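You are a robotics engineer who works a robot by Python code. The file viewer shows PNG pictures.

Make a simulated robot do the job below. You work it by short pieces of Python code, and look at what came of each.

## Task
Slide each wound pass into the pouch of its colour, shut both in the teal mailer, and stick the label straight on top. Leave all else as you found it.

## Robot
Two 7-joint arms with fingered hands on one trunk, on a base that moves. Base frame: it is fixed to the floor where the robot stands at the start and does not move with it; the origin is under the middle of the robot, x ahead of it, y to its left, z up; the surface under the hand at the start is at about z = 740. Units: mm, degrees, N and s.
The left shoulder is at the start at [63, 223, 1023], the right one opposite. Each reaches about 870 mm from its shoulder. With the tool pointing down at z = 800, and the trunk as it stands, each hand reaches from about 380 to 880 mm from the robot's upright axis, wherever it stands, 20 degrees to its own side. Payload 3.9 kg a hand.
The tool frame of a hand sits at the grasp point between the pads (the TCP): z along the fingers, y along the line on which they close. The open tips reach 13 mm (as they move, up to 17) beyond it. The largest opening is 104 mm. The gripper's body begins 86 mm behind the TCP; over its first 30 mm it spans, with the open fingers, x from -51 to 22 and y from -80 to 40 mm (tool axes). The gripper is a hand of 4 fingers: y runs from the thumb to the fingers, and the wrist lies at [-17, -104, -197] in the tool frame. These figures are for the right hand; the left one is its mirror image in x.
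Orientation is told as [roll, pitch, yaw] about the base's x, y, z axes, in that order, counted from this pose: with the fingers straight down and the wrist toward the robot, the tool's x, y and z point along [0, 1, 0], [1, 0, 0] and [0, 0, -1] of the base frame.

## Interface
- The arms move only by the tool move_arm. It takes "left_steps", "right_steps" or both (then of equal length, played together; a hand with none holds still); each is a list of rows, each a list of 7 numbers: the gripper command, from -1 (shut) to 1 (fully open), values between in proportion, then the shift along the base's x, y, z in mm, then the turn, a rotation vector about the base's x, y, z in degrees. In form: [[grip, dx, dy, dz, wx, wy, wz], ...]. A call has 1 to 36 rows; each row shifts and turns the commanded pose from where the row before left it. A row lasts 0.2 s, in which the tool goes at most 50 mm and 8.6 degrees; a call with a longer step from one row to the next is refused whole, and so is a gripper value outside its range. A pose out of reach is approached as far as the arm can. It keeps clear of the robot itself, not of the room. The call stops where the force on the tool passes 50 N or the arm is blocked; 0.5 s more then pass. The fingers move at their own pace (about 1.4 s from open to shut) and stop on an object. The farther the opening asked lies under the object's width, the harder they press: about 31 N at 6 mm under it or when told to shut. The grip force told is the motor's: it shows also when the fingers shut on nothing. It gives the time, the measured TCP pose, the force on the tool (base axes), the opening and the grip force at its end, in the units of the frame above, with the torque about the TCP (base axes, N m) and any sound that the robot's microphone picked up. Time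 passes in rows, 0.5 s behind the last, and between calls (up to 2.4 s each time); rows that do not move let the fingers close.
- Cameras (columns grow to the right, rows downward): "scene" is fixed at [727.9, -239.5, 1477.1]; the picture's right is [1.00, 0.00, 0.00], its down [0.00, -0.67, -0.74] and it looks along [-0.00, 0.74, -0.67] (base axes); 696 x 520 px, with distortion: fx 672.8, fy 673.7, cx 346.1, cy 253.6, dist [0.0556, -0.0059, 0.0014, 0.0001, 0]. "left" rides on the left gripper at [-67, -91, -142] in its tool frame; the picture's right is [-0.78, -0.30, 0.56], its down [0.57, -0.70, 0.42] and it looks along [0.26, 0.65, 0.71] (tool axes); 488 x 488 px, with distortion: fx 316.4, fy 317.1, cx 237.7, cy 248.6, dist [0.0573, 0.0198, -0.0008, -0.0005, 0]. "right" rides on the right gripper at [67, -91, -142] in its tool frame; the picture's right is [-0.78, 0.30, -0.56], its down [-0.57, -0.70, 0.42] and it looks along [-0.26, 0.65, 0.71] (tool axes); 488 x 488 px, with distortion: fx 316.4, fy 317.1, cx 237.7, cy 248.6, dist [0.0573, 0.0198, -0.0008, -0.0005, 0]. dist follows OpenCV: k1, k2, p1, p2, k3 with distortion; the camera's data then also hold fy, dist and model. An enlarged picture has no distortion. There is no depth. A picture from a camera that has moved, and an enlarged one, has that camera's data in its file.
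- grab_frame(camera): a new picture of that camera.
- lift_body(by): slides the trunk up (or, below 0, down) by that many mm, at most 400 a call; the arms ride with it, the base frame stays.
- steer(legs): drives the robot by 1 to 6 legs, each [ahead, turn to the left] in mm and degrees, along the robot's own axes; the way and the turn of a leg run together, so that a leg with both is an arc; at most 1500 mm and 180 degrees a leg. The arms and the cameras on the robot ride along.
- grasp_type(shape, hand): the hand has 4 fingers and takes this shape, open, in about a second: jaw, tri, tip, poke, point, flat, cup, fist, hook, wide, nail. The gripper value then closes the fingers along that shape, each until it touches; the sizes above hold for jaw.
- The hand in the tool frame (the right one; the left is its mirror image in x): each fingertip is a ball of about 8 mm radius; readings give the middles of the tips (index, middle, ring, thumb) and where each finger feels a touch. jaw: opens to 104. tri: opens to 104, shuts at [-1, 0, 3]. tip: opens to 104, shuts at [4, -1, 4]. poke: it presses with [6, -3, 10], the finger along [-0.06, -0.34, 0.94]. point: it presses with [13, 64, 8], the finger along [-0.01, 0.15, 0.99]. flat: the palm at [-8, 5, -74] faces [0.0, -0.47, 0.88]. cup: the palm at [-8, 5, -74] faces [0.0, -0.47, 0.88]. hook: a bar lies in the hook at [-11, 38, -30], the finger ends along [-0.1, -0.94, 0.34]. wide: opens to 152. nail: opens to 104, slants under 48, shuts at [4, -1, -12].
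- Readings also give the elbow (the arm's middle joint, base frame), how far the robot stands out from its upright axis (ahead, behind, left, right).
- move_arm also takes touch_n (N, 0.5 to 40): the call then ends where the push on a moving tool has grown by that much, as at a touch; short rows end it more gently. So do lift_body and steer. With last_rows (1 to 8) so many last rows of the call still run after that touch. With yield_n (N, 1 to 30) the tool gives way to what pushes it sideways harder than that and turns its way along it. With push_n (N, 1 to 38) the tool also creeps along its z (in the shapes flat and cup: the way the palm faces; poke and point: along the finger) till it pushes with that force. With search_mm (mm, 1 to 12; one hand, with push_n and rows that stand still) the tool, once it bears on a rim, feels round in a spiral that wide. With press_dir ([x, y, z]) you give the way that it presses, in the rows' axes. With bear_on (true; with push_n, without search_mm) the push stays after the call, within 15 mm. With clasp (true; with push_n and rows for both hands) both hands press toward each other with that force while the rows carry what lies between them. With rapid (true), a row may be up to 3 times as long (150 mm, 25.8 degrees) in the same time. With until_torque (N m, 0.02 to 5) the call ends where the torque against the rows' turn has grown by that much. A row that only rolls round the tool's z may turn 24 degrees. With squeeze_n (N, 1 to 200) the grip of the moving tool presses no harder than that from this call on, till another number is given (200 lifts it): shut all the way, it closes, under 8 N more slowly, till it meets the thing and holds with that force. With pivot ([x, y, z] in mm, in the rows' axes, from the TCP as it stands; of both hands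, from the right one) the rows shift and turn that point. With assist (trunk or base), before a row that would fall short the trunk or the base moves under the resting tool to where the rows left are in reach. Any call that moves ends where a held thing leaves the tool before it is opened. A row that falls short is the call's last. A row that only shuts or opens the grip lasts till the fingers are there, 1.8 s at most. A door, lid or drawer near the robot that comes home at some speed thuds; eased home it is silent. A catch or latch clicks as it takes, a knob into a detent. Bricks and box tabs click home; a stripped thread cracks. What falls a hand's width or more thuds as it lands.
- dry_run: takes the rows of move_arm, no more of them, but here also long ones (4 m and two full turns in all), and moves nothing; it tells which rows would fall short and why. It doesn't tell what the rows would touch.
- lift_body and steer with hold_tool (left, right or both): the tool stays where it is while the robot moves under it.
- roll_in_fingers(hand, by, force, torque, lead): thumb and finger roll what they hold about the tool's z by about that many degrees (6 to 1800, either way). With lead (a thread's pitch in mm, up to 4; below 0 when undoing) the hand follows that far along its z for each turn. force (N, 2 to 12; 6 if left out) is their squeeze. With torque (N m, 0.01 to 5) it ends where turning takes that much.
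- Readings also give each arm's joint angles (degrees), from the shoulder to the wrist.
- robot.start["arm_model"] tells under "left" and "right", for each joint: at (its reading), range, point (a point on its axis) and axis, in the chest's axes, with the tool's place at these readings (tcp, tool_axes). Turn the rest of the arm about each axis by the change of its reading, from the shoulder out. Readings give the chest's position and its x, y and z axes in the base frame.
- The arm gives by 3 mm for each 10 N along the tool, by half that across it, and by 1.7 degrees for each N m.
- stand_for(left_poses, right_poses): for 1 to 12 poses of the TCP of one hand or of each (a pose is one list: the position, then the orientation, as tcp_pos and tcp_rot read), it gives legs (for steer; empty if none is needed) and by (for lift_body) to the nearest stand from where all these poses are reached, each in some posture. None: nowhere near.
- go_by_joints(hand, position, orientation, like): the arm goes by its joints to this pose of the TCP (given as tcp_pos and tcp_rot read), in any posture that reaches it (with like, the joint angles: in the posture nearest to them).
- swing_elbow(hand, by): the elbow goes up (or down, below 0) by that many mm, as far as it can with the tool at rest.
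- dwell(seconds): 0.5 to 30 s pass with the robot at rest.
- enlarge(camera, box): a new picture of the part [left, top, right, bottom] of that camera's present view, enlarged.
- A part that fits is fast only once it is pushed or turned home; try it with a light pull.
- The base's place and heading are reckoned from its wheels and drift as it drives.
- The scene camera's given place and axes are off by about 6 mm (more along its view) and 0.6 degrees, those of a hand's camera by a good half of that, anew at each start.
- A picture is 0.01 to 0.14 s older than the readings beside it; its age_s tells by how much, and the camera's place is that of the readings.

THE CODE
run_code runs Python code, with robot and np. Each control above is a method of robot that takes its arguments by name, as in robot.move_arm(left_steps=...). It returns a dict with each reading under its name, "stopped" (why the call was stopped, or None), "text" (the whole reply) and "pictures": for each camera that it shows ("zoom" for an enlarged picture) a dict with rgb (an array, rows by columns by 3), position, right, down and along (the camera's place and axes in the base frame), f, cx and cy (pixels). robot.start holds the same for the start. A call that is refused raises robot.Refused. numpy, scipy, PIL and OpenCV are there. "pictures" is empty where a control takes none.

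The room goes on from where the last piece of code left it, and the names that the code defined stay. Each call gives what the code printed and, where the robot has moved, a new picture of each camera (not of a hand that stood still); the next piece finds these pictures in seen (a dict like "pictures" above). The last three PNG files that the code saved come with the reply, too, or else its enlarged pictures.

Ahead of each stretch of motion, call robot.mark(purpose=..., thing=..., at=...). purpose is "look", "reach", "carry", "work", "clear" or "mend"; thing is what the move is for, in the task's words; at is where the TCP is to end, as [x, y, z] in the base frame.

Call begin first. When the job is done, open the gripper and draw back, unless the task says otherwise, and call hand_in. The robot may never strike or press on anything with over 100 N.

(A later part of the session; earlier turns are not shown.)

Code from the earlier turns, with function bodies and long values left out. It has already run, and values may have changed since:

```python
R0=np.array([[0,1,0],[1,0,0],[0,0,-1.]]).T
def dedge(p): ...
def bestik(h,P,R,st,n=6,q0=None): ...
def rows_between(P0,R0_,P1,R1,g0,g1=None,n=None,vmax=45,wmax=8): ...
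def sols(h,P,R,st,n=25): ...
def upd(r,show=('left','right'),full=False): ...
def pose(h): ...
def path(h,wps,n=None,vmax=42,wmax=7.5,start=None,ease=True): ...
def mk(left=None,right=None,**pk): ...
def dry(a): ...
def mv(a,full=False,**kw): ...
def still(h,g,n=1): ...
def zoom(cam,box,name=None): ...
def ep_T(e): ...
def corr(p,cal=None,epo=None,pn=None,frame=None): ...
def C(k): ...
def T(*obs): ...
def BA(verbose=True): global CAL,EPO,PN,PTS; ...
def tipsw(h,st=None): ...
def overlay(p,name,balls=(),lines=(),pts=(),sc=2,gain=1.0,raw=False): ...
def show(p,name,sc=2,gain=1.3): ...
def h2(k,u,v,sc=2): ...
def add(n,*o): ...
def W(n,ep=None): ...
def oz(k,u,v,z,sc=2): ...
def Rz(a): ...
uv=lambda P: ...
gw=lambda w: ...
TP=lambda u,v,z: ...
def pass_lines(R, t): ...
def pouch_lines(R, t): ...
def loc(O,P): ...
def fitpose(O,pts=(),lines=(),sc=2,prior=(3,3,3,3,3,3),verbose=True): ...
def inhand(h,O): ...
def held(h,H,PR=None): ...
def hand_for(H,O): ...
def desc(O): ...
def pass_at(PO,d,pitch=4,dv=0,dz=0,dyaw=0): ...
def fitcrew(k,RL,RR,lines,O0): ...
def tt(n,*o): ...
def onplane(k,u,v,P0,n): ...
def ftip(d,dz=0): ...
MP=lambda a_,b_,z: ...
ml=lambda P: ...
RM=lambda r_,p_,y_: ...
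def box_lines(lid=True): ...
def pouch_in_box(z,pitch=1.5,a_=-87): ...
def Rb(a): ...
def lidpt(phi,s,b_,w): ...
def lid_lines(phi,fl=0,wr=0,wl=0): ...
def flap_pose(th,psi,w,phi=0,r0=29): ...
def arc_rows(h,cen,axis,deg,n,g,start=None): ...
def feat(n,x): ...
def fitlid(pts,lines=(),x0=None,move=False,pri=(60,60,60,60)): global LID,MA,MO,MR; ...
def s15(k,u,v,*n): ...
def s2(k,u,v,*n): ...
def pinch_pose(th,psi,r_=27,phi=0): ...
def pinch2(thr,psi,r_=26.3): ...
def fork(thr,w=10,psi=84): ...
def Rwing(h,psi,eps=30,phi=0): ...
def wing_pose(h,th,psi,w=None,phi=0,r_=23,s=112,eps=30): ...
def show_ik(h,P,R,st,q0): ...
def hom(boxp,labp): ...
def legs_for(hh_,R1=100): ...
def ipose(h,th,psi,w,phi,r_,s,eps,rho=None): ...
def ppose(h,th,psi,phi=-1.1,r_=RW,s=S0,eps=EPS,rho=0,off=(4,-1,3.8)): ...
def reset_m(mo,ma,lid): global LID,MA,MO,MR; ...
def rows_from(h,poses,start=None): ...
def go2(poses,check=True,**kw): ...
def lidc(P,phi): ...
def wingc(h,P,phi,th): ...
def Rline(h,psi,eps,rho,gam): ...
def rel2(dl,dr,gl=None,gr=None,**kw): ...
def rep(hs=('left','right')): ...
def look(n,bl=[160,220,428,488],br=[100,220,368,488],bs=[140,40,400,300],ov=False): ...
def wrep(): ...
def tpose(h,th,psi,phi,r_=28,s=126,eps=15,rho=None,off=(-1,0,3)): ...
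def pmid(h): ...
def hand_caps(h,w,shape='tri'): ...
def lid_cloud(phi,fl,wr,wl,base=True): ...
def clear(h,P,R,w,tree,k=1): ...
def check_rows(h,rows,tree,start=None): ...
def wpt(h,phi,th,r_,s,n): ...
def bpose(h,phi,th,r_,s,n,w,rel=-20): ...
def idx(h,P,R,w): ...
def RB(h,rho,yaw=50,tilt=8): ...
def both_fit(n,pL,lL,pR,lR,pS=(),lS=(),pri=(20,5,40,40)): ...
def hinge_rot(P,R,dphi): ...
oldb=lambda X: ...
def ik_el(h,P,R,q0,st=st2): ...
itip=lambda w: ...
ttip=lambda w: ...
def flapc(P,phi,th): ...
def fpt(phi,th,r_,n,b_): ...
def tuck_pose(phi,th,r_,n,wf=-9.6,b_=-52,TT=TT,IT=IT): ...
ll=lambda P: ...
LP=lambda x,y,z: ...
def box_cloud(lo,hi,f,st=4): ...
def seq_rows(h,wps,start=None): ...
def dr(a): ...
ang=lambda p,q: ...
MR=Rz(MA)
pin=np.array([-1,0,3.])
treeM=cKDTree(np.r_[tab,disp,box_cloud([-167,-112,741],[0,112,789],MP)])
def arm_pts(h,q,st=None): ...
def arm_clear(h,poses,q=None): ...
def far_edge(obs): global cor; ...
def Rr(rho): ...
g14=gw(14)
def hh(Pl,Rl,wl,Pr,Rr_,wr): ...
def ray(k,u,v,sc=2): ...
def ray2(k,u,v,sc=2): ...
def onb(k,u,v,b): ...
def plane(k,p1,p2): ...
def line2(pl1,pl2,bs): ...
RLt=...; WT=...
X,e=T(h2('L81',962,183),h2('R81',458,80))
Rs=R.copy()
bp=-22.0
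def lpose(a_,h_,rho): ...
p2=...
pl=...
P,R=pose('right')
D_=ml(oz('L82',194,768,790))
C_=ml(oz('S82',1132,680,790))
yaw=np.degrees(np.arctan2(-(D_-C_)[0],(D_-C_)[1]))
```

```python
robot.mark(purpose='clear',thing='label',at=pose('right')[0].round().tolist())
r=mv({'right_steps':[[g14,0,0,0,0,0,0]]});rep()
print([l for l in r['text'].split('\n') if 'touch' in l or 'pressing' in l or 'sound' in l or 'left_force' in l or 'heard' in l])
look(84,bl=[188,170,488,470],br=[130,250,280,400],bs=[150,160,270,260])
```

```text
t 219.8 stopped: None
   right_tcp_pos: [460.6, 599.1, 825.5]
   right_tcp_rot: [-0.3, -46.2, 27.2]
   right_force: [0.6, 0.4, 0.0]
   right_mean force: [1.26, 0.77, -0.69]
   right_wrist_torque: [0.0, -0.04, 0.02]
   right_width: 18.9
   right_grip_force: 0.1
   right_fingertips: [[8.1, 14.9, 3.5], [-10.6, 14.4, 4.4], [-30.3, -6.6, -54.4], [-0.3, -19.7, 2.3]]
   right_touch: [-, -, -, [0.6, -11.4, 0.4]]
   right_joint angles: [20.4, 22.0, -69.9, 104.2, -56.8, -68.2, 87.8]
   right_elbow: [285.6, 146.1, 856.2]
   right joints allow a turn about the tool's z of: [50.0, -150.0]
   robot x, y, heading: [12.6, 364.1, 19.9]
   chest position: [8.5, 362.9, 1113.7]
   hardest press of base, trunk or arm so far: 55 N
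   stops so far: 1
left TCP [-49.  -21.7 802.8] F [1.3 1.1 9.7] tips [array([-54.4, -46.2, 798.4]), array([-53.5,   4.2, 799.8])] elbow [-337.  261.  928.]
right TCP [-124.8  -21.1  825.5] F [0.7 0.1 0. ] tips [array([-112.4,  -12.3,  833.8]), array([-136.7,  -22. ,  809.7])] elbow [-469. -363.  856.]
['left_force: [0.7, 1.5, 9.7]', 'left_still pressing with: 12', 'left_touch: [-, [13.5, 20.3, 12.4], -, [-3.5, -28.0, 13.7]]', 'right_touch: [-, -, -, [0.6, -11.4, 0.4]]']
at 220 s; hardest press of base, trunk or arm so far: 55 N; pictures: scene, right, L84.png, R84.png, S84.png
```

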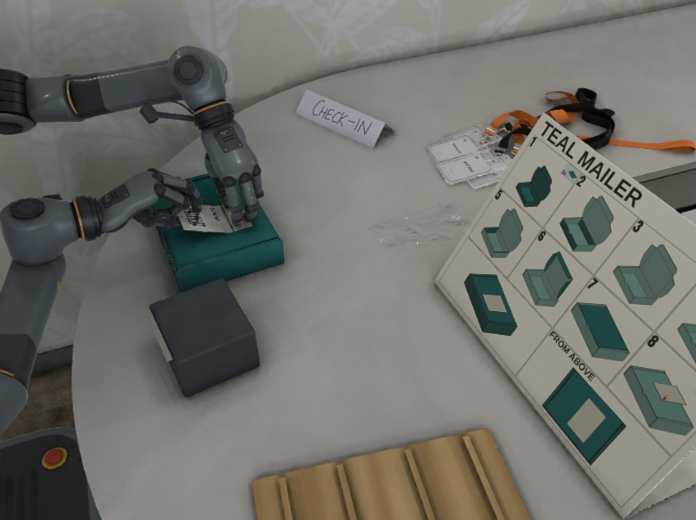

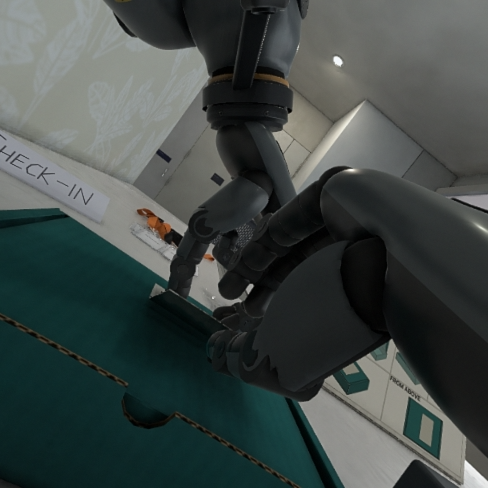

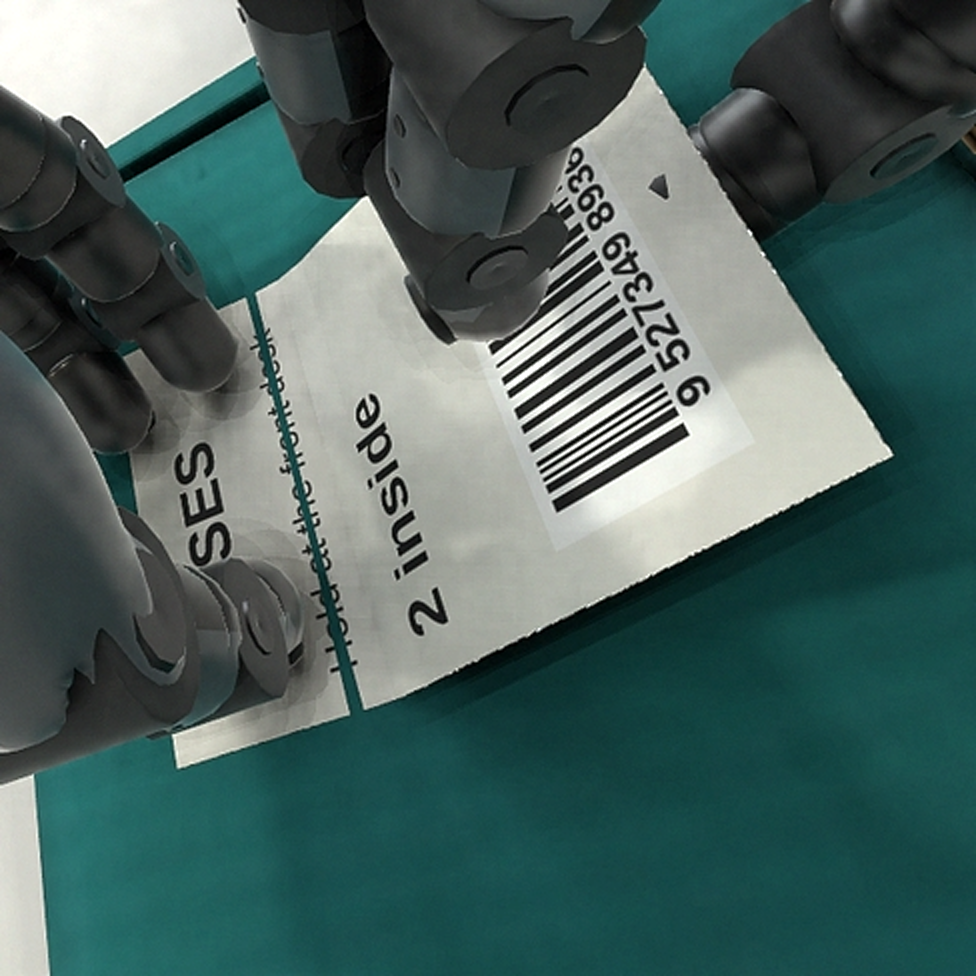

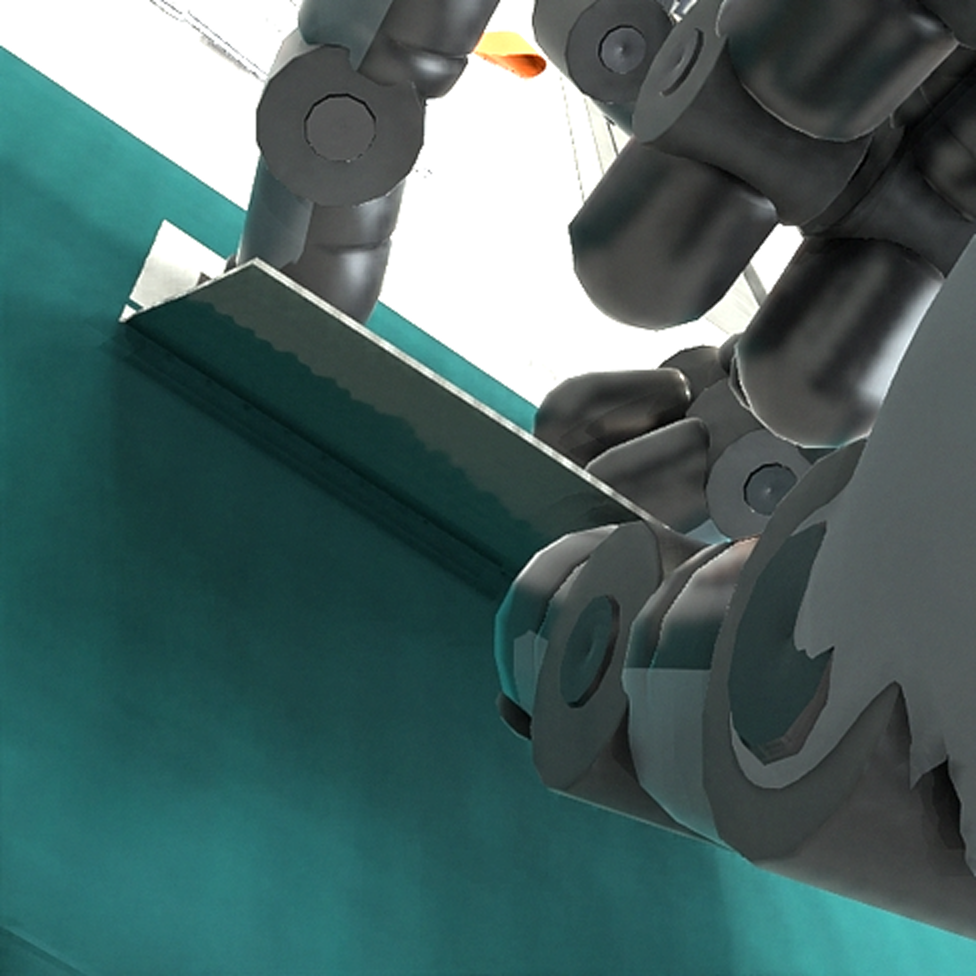

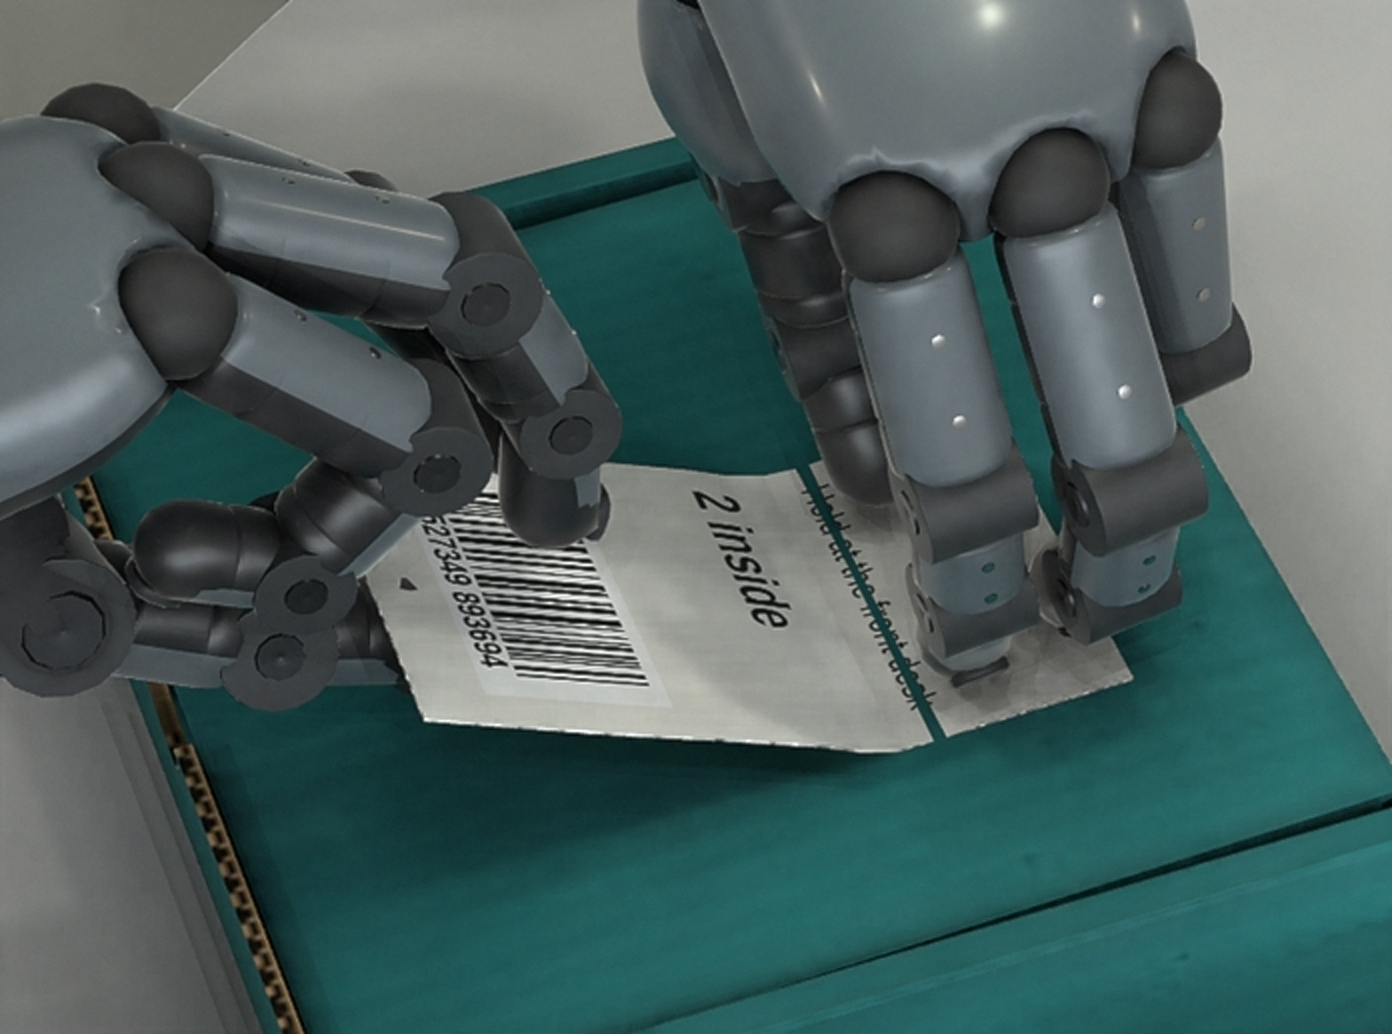

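```python
robot.mark(purpose='work',thing='label',at=pose('left')[0].round().tolist())
r=rel2([[0,0,0]]*3,None,push_n=20,bear_on=True)
robot.mark(purpose='clear',thing='label',at=MP(-139,-21,825.5).round().tolist())
r=rel2(None,[[-2,0,0]]+[[-3,0,0]]*4,touch_n=12)
print([l for l in r['text'].split('\n') if 'touch' in l or 'pressing' in l or 'sound' in l or 'left_force' in l or 'heard' in l])
look(85,bl=[188,170,488,470],br=[130,250,280,400],bs=[150,160,270,260])
```

```text
t 220.8 stopped: stopped in row 3 (left hand): the held thing left the tool; the commanded pose is now the measured one
   left_tcp_pos: [529.8, 630.3, 803.3]
   left_tcp_rot: [0.3, 0.3, -56.2]
   left_force: [0.6, 0.3, 4.4]
   left_mean force: [-3.82, 4.43, 14.76]
   left_wrist_torque: [0.01, 0.0, 0.01]
   left_width: 28.1
   left_grip_force: 0.1
   left_fingertips: [[-9.2, 22.2, 4.1], [10.5, 22.5, 3.8], [29.9, -7.1, -53.5], [-0.1, -24.1, 3.8]]
   left_touch: [[-10.0, 23.5, 13.1], [12.7, 19.8, 11.4], -, [-4.9, -28.2, 13.4]]
   left_joint angles: [36.1, 29.3, -20.6, 76.1, -111.2, 79.1, 125.4]
   left_elbow: [154.4, 769.9, 927.4]
   left joints allow a turn about the tool's z of: [310.0, -50.0]
   robot x, y, heading: [12.6, 364.1, 19.8]
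   chest position: [8.6, 363.0, 1113.6]
   hardest press of base, trunk or arm so far: 55 N
   stops so far: 1
   stopped in row 3 (left hand): the held thing left the tool; the commanded pose is now the measured one
left TCP [-48.9 -20.8 803.3] F [0.7 0.  4.4] tips [array([-54.2, -44.2, 799. ]), array([-53. ,   2.9, 799.6])] elbow [-335.  260.  927.]
t 222.5 stopped: None
   right_tcp_pos: [448.2, 594.4, 826.8]
   right_tcp_rot: [-0.2, -46.1, 27.2]
   right_force: [0.0, 0.1, -0.2]
   right_wrist_torque: [0.03, -0.01, -0.01]
   right_width: 14.7
   right_grip_force: 0.1
   right_fingertips: [[8.1, 14.9, 3.5], [-10.6, 14.4, 4.4], [-30.3, -6.6, -54.4], [1.5, -16.0, 2.8]]
   right_joint angles: [18.9, 22.4, -70.9, 106.1, -58.1, -69.3, 87.4]
   right_elbow: [283.0, 138.0, 854.7]
   right joints allow a turn about the tool's z of: [50.0, -150.0]
   robot x, y, heading: [12.6, 364.1, 19.9]
   chest position: [8.7, 362.8, 1113.7]
   hardest press of base, trunk or arm so far: 55 N
   stops so far: 1
right TCP [-138.   -20.3  826.8] F [ 0.   0.1 -0.2] tips [array([-125.6,  -11.5,  835.1]), array([-147.2,  -19.3,  813.3])] elbow [-475. -369.  855.]
['left_force: [-0.4, -0.8, 5.7]', 'left_touch: [-, [11.9, 20.0, 13.5], -, -]']
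at 222 s; hardest press of base, trunk or arm so far: 55 N; pictures: scene, right, L85.png, R85.png, S85.png
```

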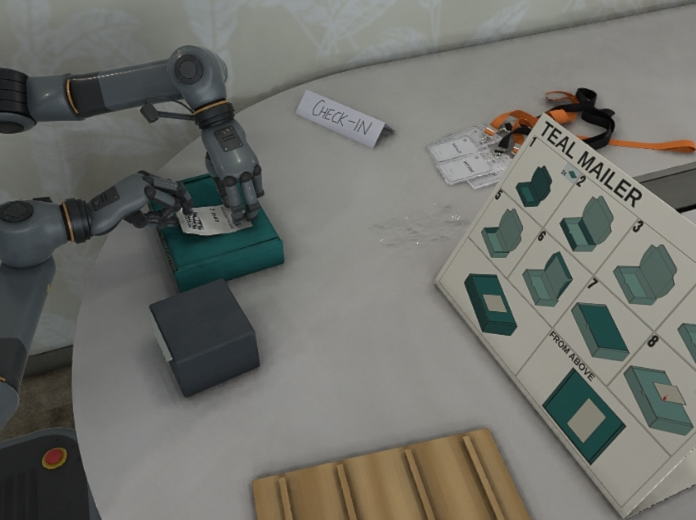

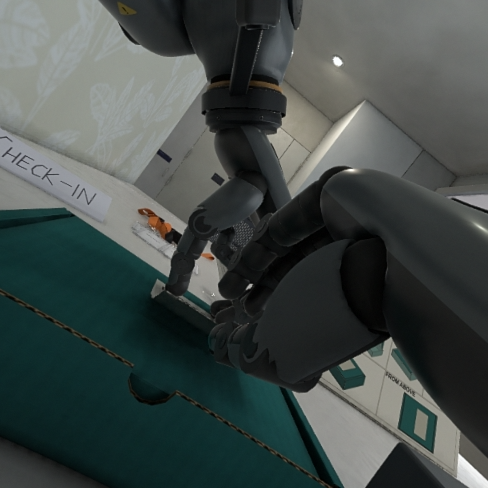

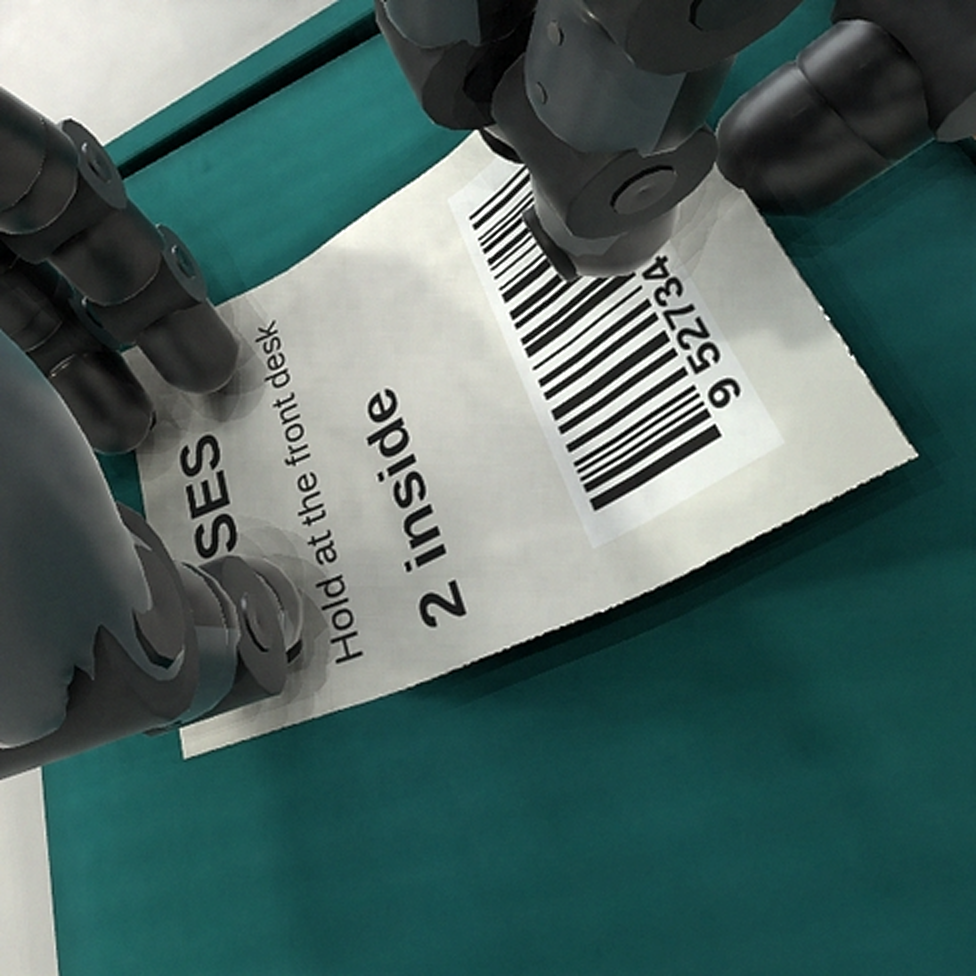

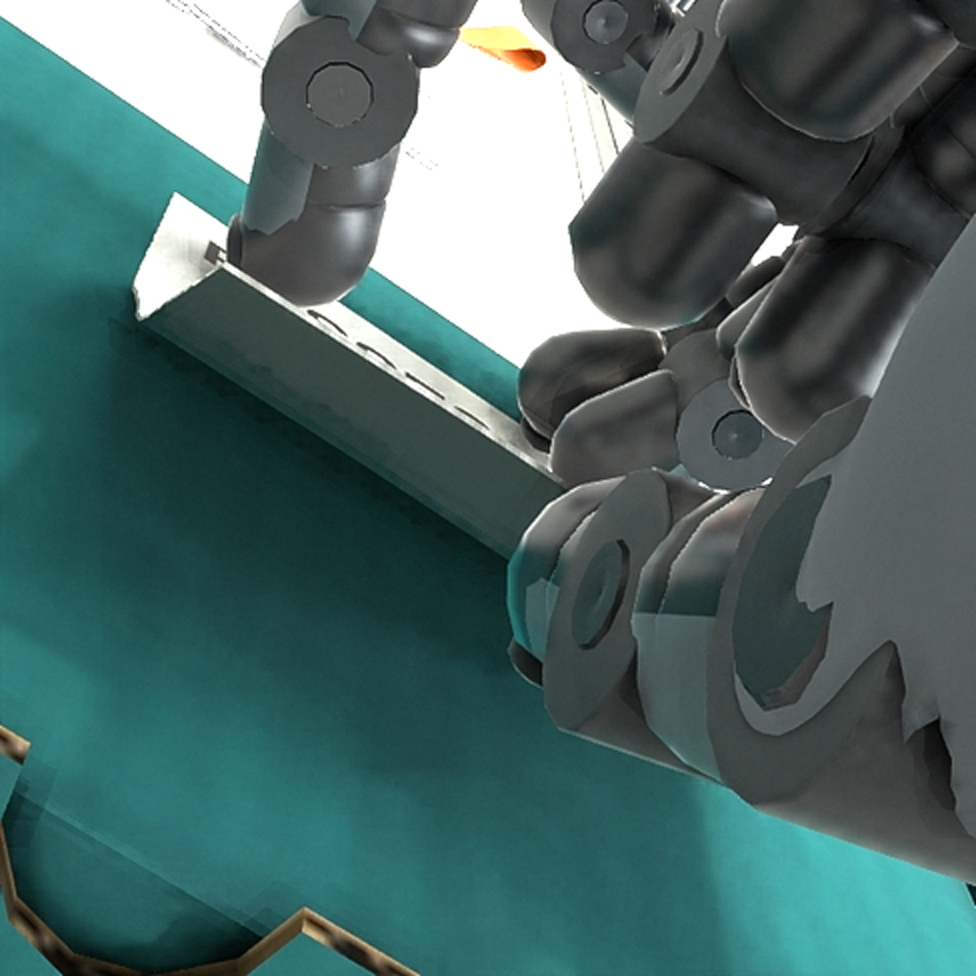

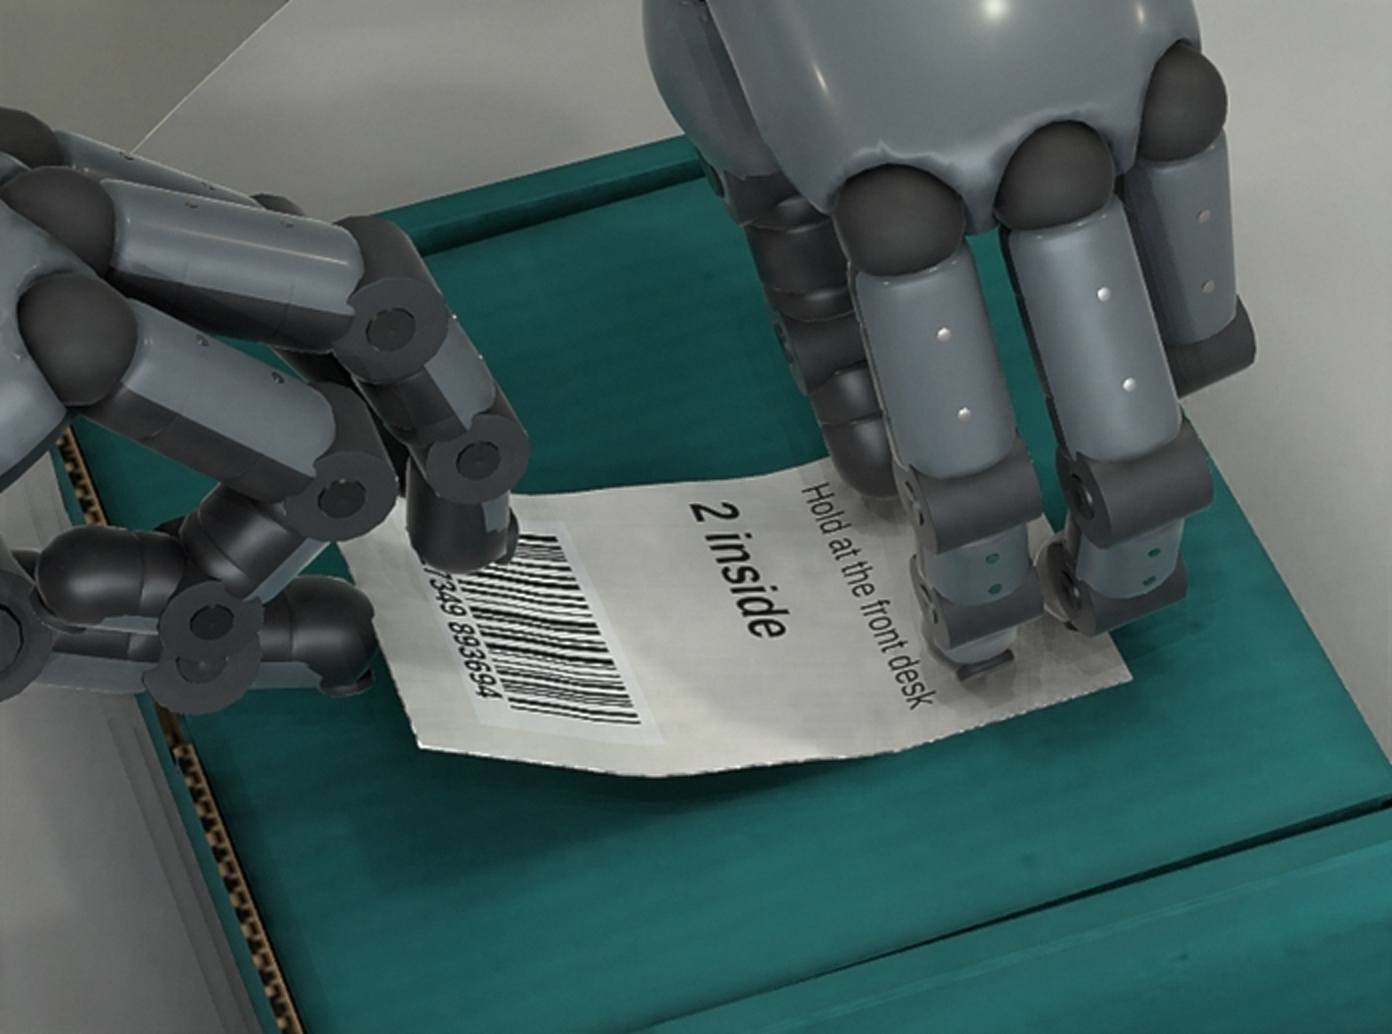

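```python
P,R=pose('right')
wp=[(MP(-156,-21,827),MR@Rz(2)@Rb(-43)@R0,g14),(MP(-184,-23,819),Rr(35),g14),(MP(-198.5,-24,797),Rr(30),g14),(MP(-197.5,-24,780),Rr(30),g14)]
a=mk(right=wp,vmax=16,wmax=4)
print(len(a['right_steps']))
check_rows('right',a['right_steps'],treeM,start=(P+MR@[3.5,0,0],R))
arm_clear('right',wp)
if dry(a):
    robot.mark(purpose='reach',thing='teal mailer',at=wp[-1][0].round().tolist())
    rows=a['right_steps']
    r=mv({'right_steps':rows[:2]},touch_n=4)
    if not r['stopped']: r=mv({'right_steps':rows[2:]})
    rep()
    look(86,bl=[188,130,488,470],br=[60,200,340,480],bs=[130,160,290,300])
```

```text
8
right [('thumb0.0', np.float64(15.3)), ('thumb0.0', np.float64(15.7)), ('thumb0.0', np.float64(16.1)), ('thumb0.0', np.float64(20.3)), ('middle0.0', np.float64(18.9)), ('middle0.0', np.float64(8.7)), ('middle0.0', np.float64(3.4)), ('middle0.1', np.float64(1.9))]
forearm end over the table, elbow z, ik err [(57, 850, np.float64(0.0)), (81, 843, np.float64(0.0)), (78, 840, np.float64(0.0)), (60, 840, np.float64(0.0))]
DRY [8] every row is in reach
right fingertips at the last pose, as now bent (base frame): [[406.0, 580.0, 783.0], [413.0, 562.0, 783.0], [378.0, 525.0, 823.0], [384.0, 562.0, 769.0]]
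t 224.5 stopped: None
   right_tcp_pos: [432.5, 586.1, 826.7]
   right_tcp_rot: [0.0, -42.8, 25.9]
   right_force: [-0.5, -1.6, -0.3]
   right_wrist_torque: [0.0, -0.03, -0.01]
   right_width: 14.7
   right_grip_force: 0.0
   right_fingertips: [[8.1, 14.9, 3.5], [-10.6, 14.4, 4.4], [-30.3, -6.6, -54.4], [1.5, -16.0, 2.8]]
   right_joint angles: [16.8, 21.4, -71.1, 109.0, -56.1, -72.1, 83.6]
   right_elbow: [267.0, 140.9, 851.5]
   right joints allow a turn about the tool's z of: [50.0, -210.0]
   robot x, y, heading: [12.6, 364.1, 19.9]
   chest position: [8.7, 362.8, 1113.8]
   hardest press of base, trunk or arm so far: 55 N
   stops so far: 1
t 226.1 stopped: None
   right_tcp_pos: [396.4, 566.2, 780.6]
   right_tcp_rot: [-0.2, -30.3, 24.3]
   right_force: [-0.9, -0.1, 0.3]
   right_wrist_torque: [-0.01, -0.03, 0.02]
   right_width: 14.7
   right_grip_force: 0.0
   right_fingertips: [[8.1, 14.9, 3.5], [-11.2, 14.3, 2.6], [-30.3, -6.6, -54.4], [1.5, -16.0, 2.8]]
   right_touch: [-, [-11.2, 25.3, 5.1], -, -]
   right_joint angles: [11.1, 19.7, -72.4, 111.6, -48.9, -76.9, 78.2]
   right_elbow: [238.6, 133.8, 840.2]
   right joints allow a turn about the tool's z of: [50.0, -260.0]
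   robot x, y, heading: [12.6, 364.1, 19.9]
   chest position: [8.4, 362.9, 1113.5]
   hardest press of base, trunk or arm so far: 55 N
   stops so far: 1
left TCP [-49.2 -20.4 803.4] F [0.6 0.7 6.4] tips [array([-54.8, -44.9, 799.4]), array([-53.2,   1.9, 800.1])] elbow [-337.  260.  929.]
right TCP [-196.8  -24.9  780.6] F [-0.9  0.3  0.3] tips [array([-182.2,  -16.7,  785.1]), array([-209.2,  -23.4,  770.1])] elbow [-517. -355.  840.]
at 226 s; hardest press of base, trunk or arm so far: 55 N; pictures: scene, right, L86.png, R86.png, S86.png
```

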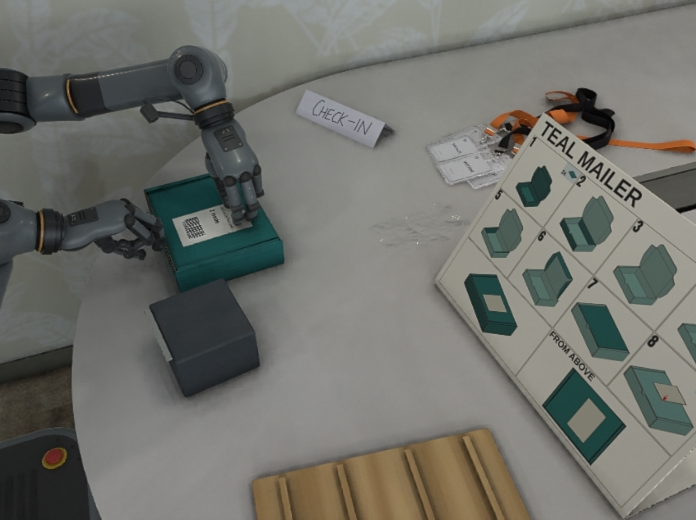

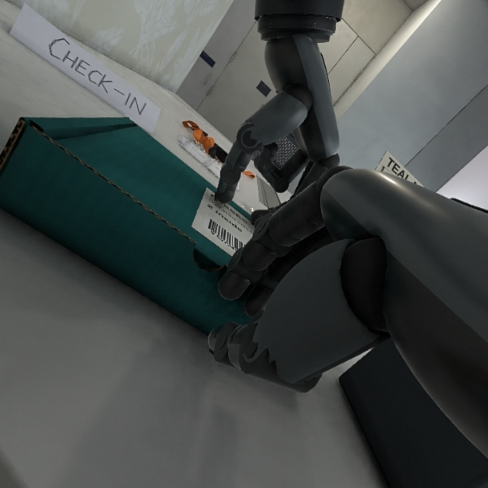

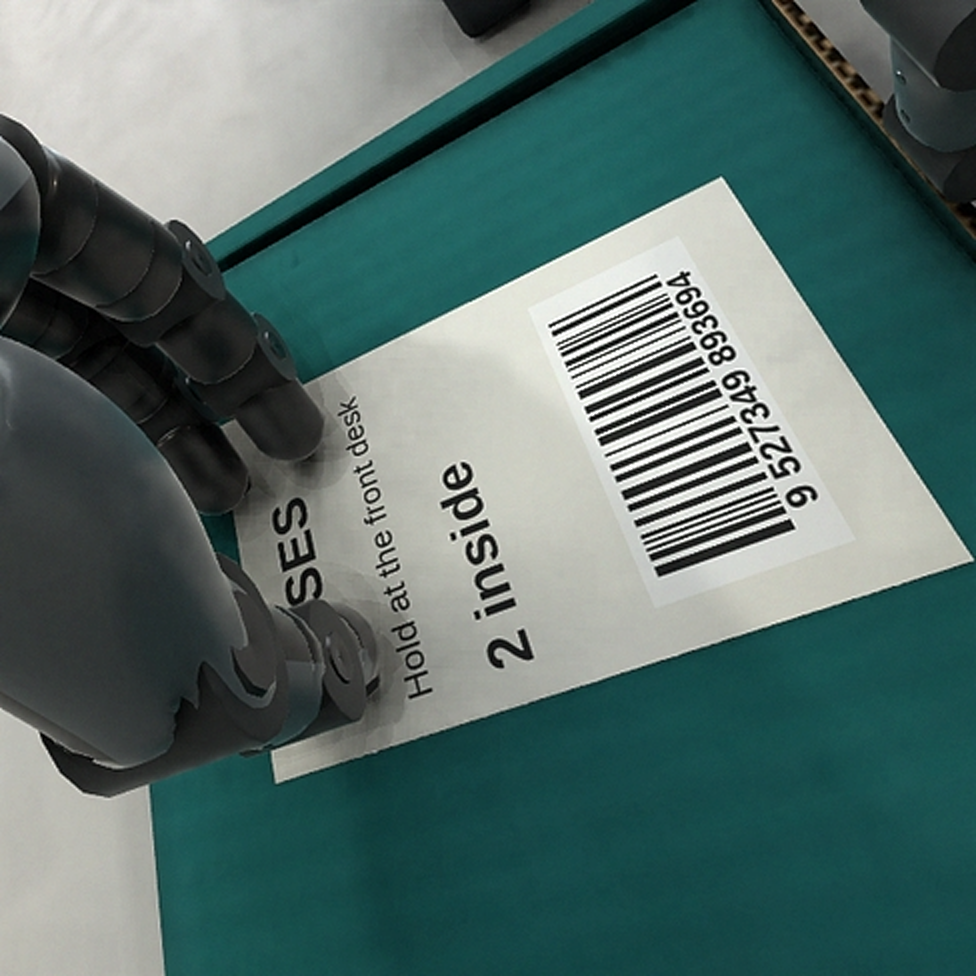

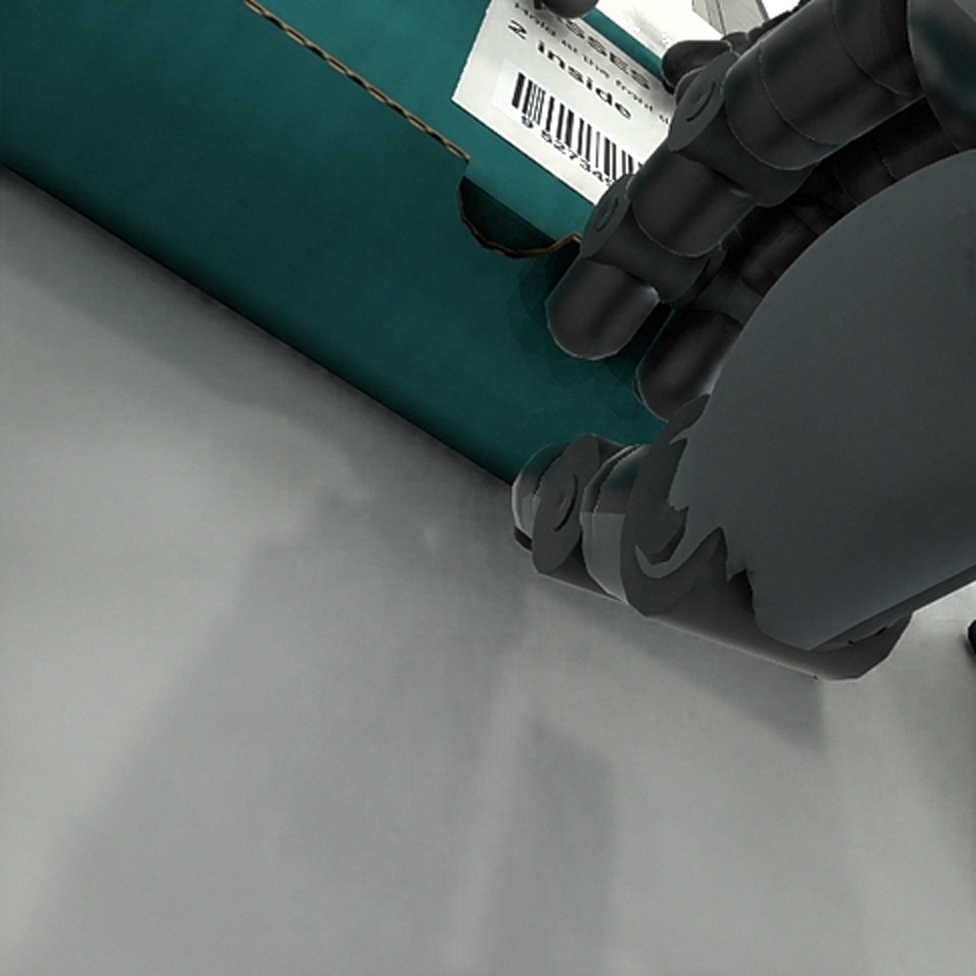

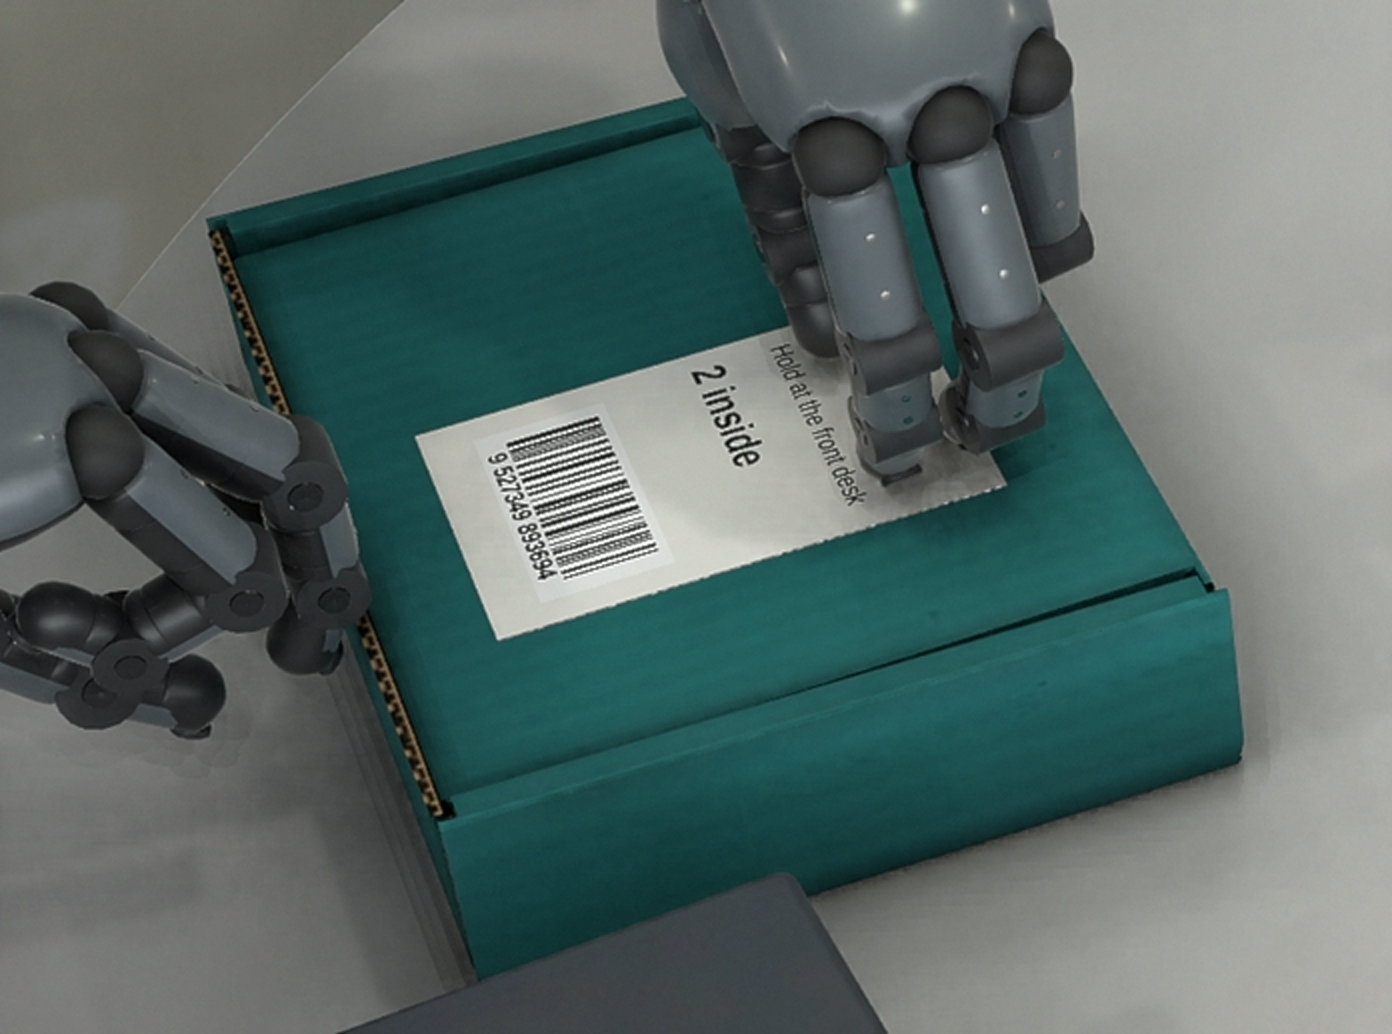

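```python
robot.mark(purpose='work',thing='label',at=MP(-132,-21,801).round().tolist())
d=[[x,0,0] for x in(-2,-5,-8,-9,-9,-9,-9,-9,-9,-8,-4,-2,0,0)]
r=rel2(d,None,gl=[gw(35)]*len(d),push_n=10)
print([l for l in r['text'].split('\n') if 'touch' in l or 'pressing' in l or 'sound' in l or 'right_force' in l or 'heard' in l])
look(87,bl=[150,200,438,488],br=[100,130,320,350],bs=[130,160,290,300])
```

```text
t 229.4 stopped: None
   left_tcp_pos: [454.3, 596.4, 800.2]
   left_tcp_rot: [0.5, 0.0, -56.1]
   left_force: [2.3, 0.9, 9.2]
   left_mean force: [2.35, 0.66, 9.96]
   left_wrist_torque: [0.1, 0.0, -0.02]
   left_width: 33.3
   left_grip_force: 0.6
   left_fingertips: [[-9.0, 24.3, 3.5], [11.6, 23.9, 3.0], [31.0, -6.8, -56.4], [1.2, -24.0, 2.1]]
   left_touch: [[-11.8, 24.8, 12.6], [16.4, 20.7, 13.0], -, [-3.3, -26.8, 12.9]]
   left_joint angles: [24.2, 34.3, -21.2, 96.6, -112.0, 78.5, 134.1]
   left_elbow: [90.9, 781.4, 907.1]
   left joints allow a turn about the tool's z of: [320.0, -50.0]
   robot x, y, heading: [12.6, 364.1, 19.9]
   chest position: [8.3, 362.7, 1113.4]
   hardest press of base, trunk or arm so far: 55 N
   stops so far: 1
left TCP [-131.6  -21.   800.2] F [ 2.5 -0.1  9.2] tips [array([-136.3,  -46.4,  796.6]), array([-134.5,    2.9,  798.1])] elbow [-388.  296.  907.]
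['left_touch: [[-11.8, 24.8, 12.6], [16.4, 20.7, 13.0], -, [-3.3, -26.8, 12.9]]', 'right_force: [-2.2, -0.9, 0.6]', 'right_touch: [-, [-11.2, 26.8, 5.4], -, -]']
at 229 s; hardest press of base, trunk or arm so far: 55 N; pictures: scene, left, L87.png, R87.png, S87.png
```

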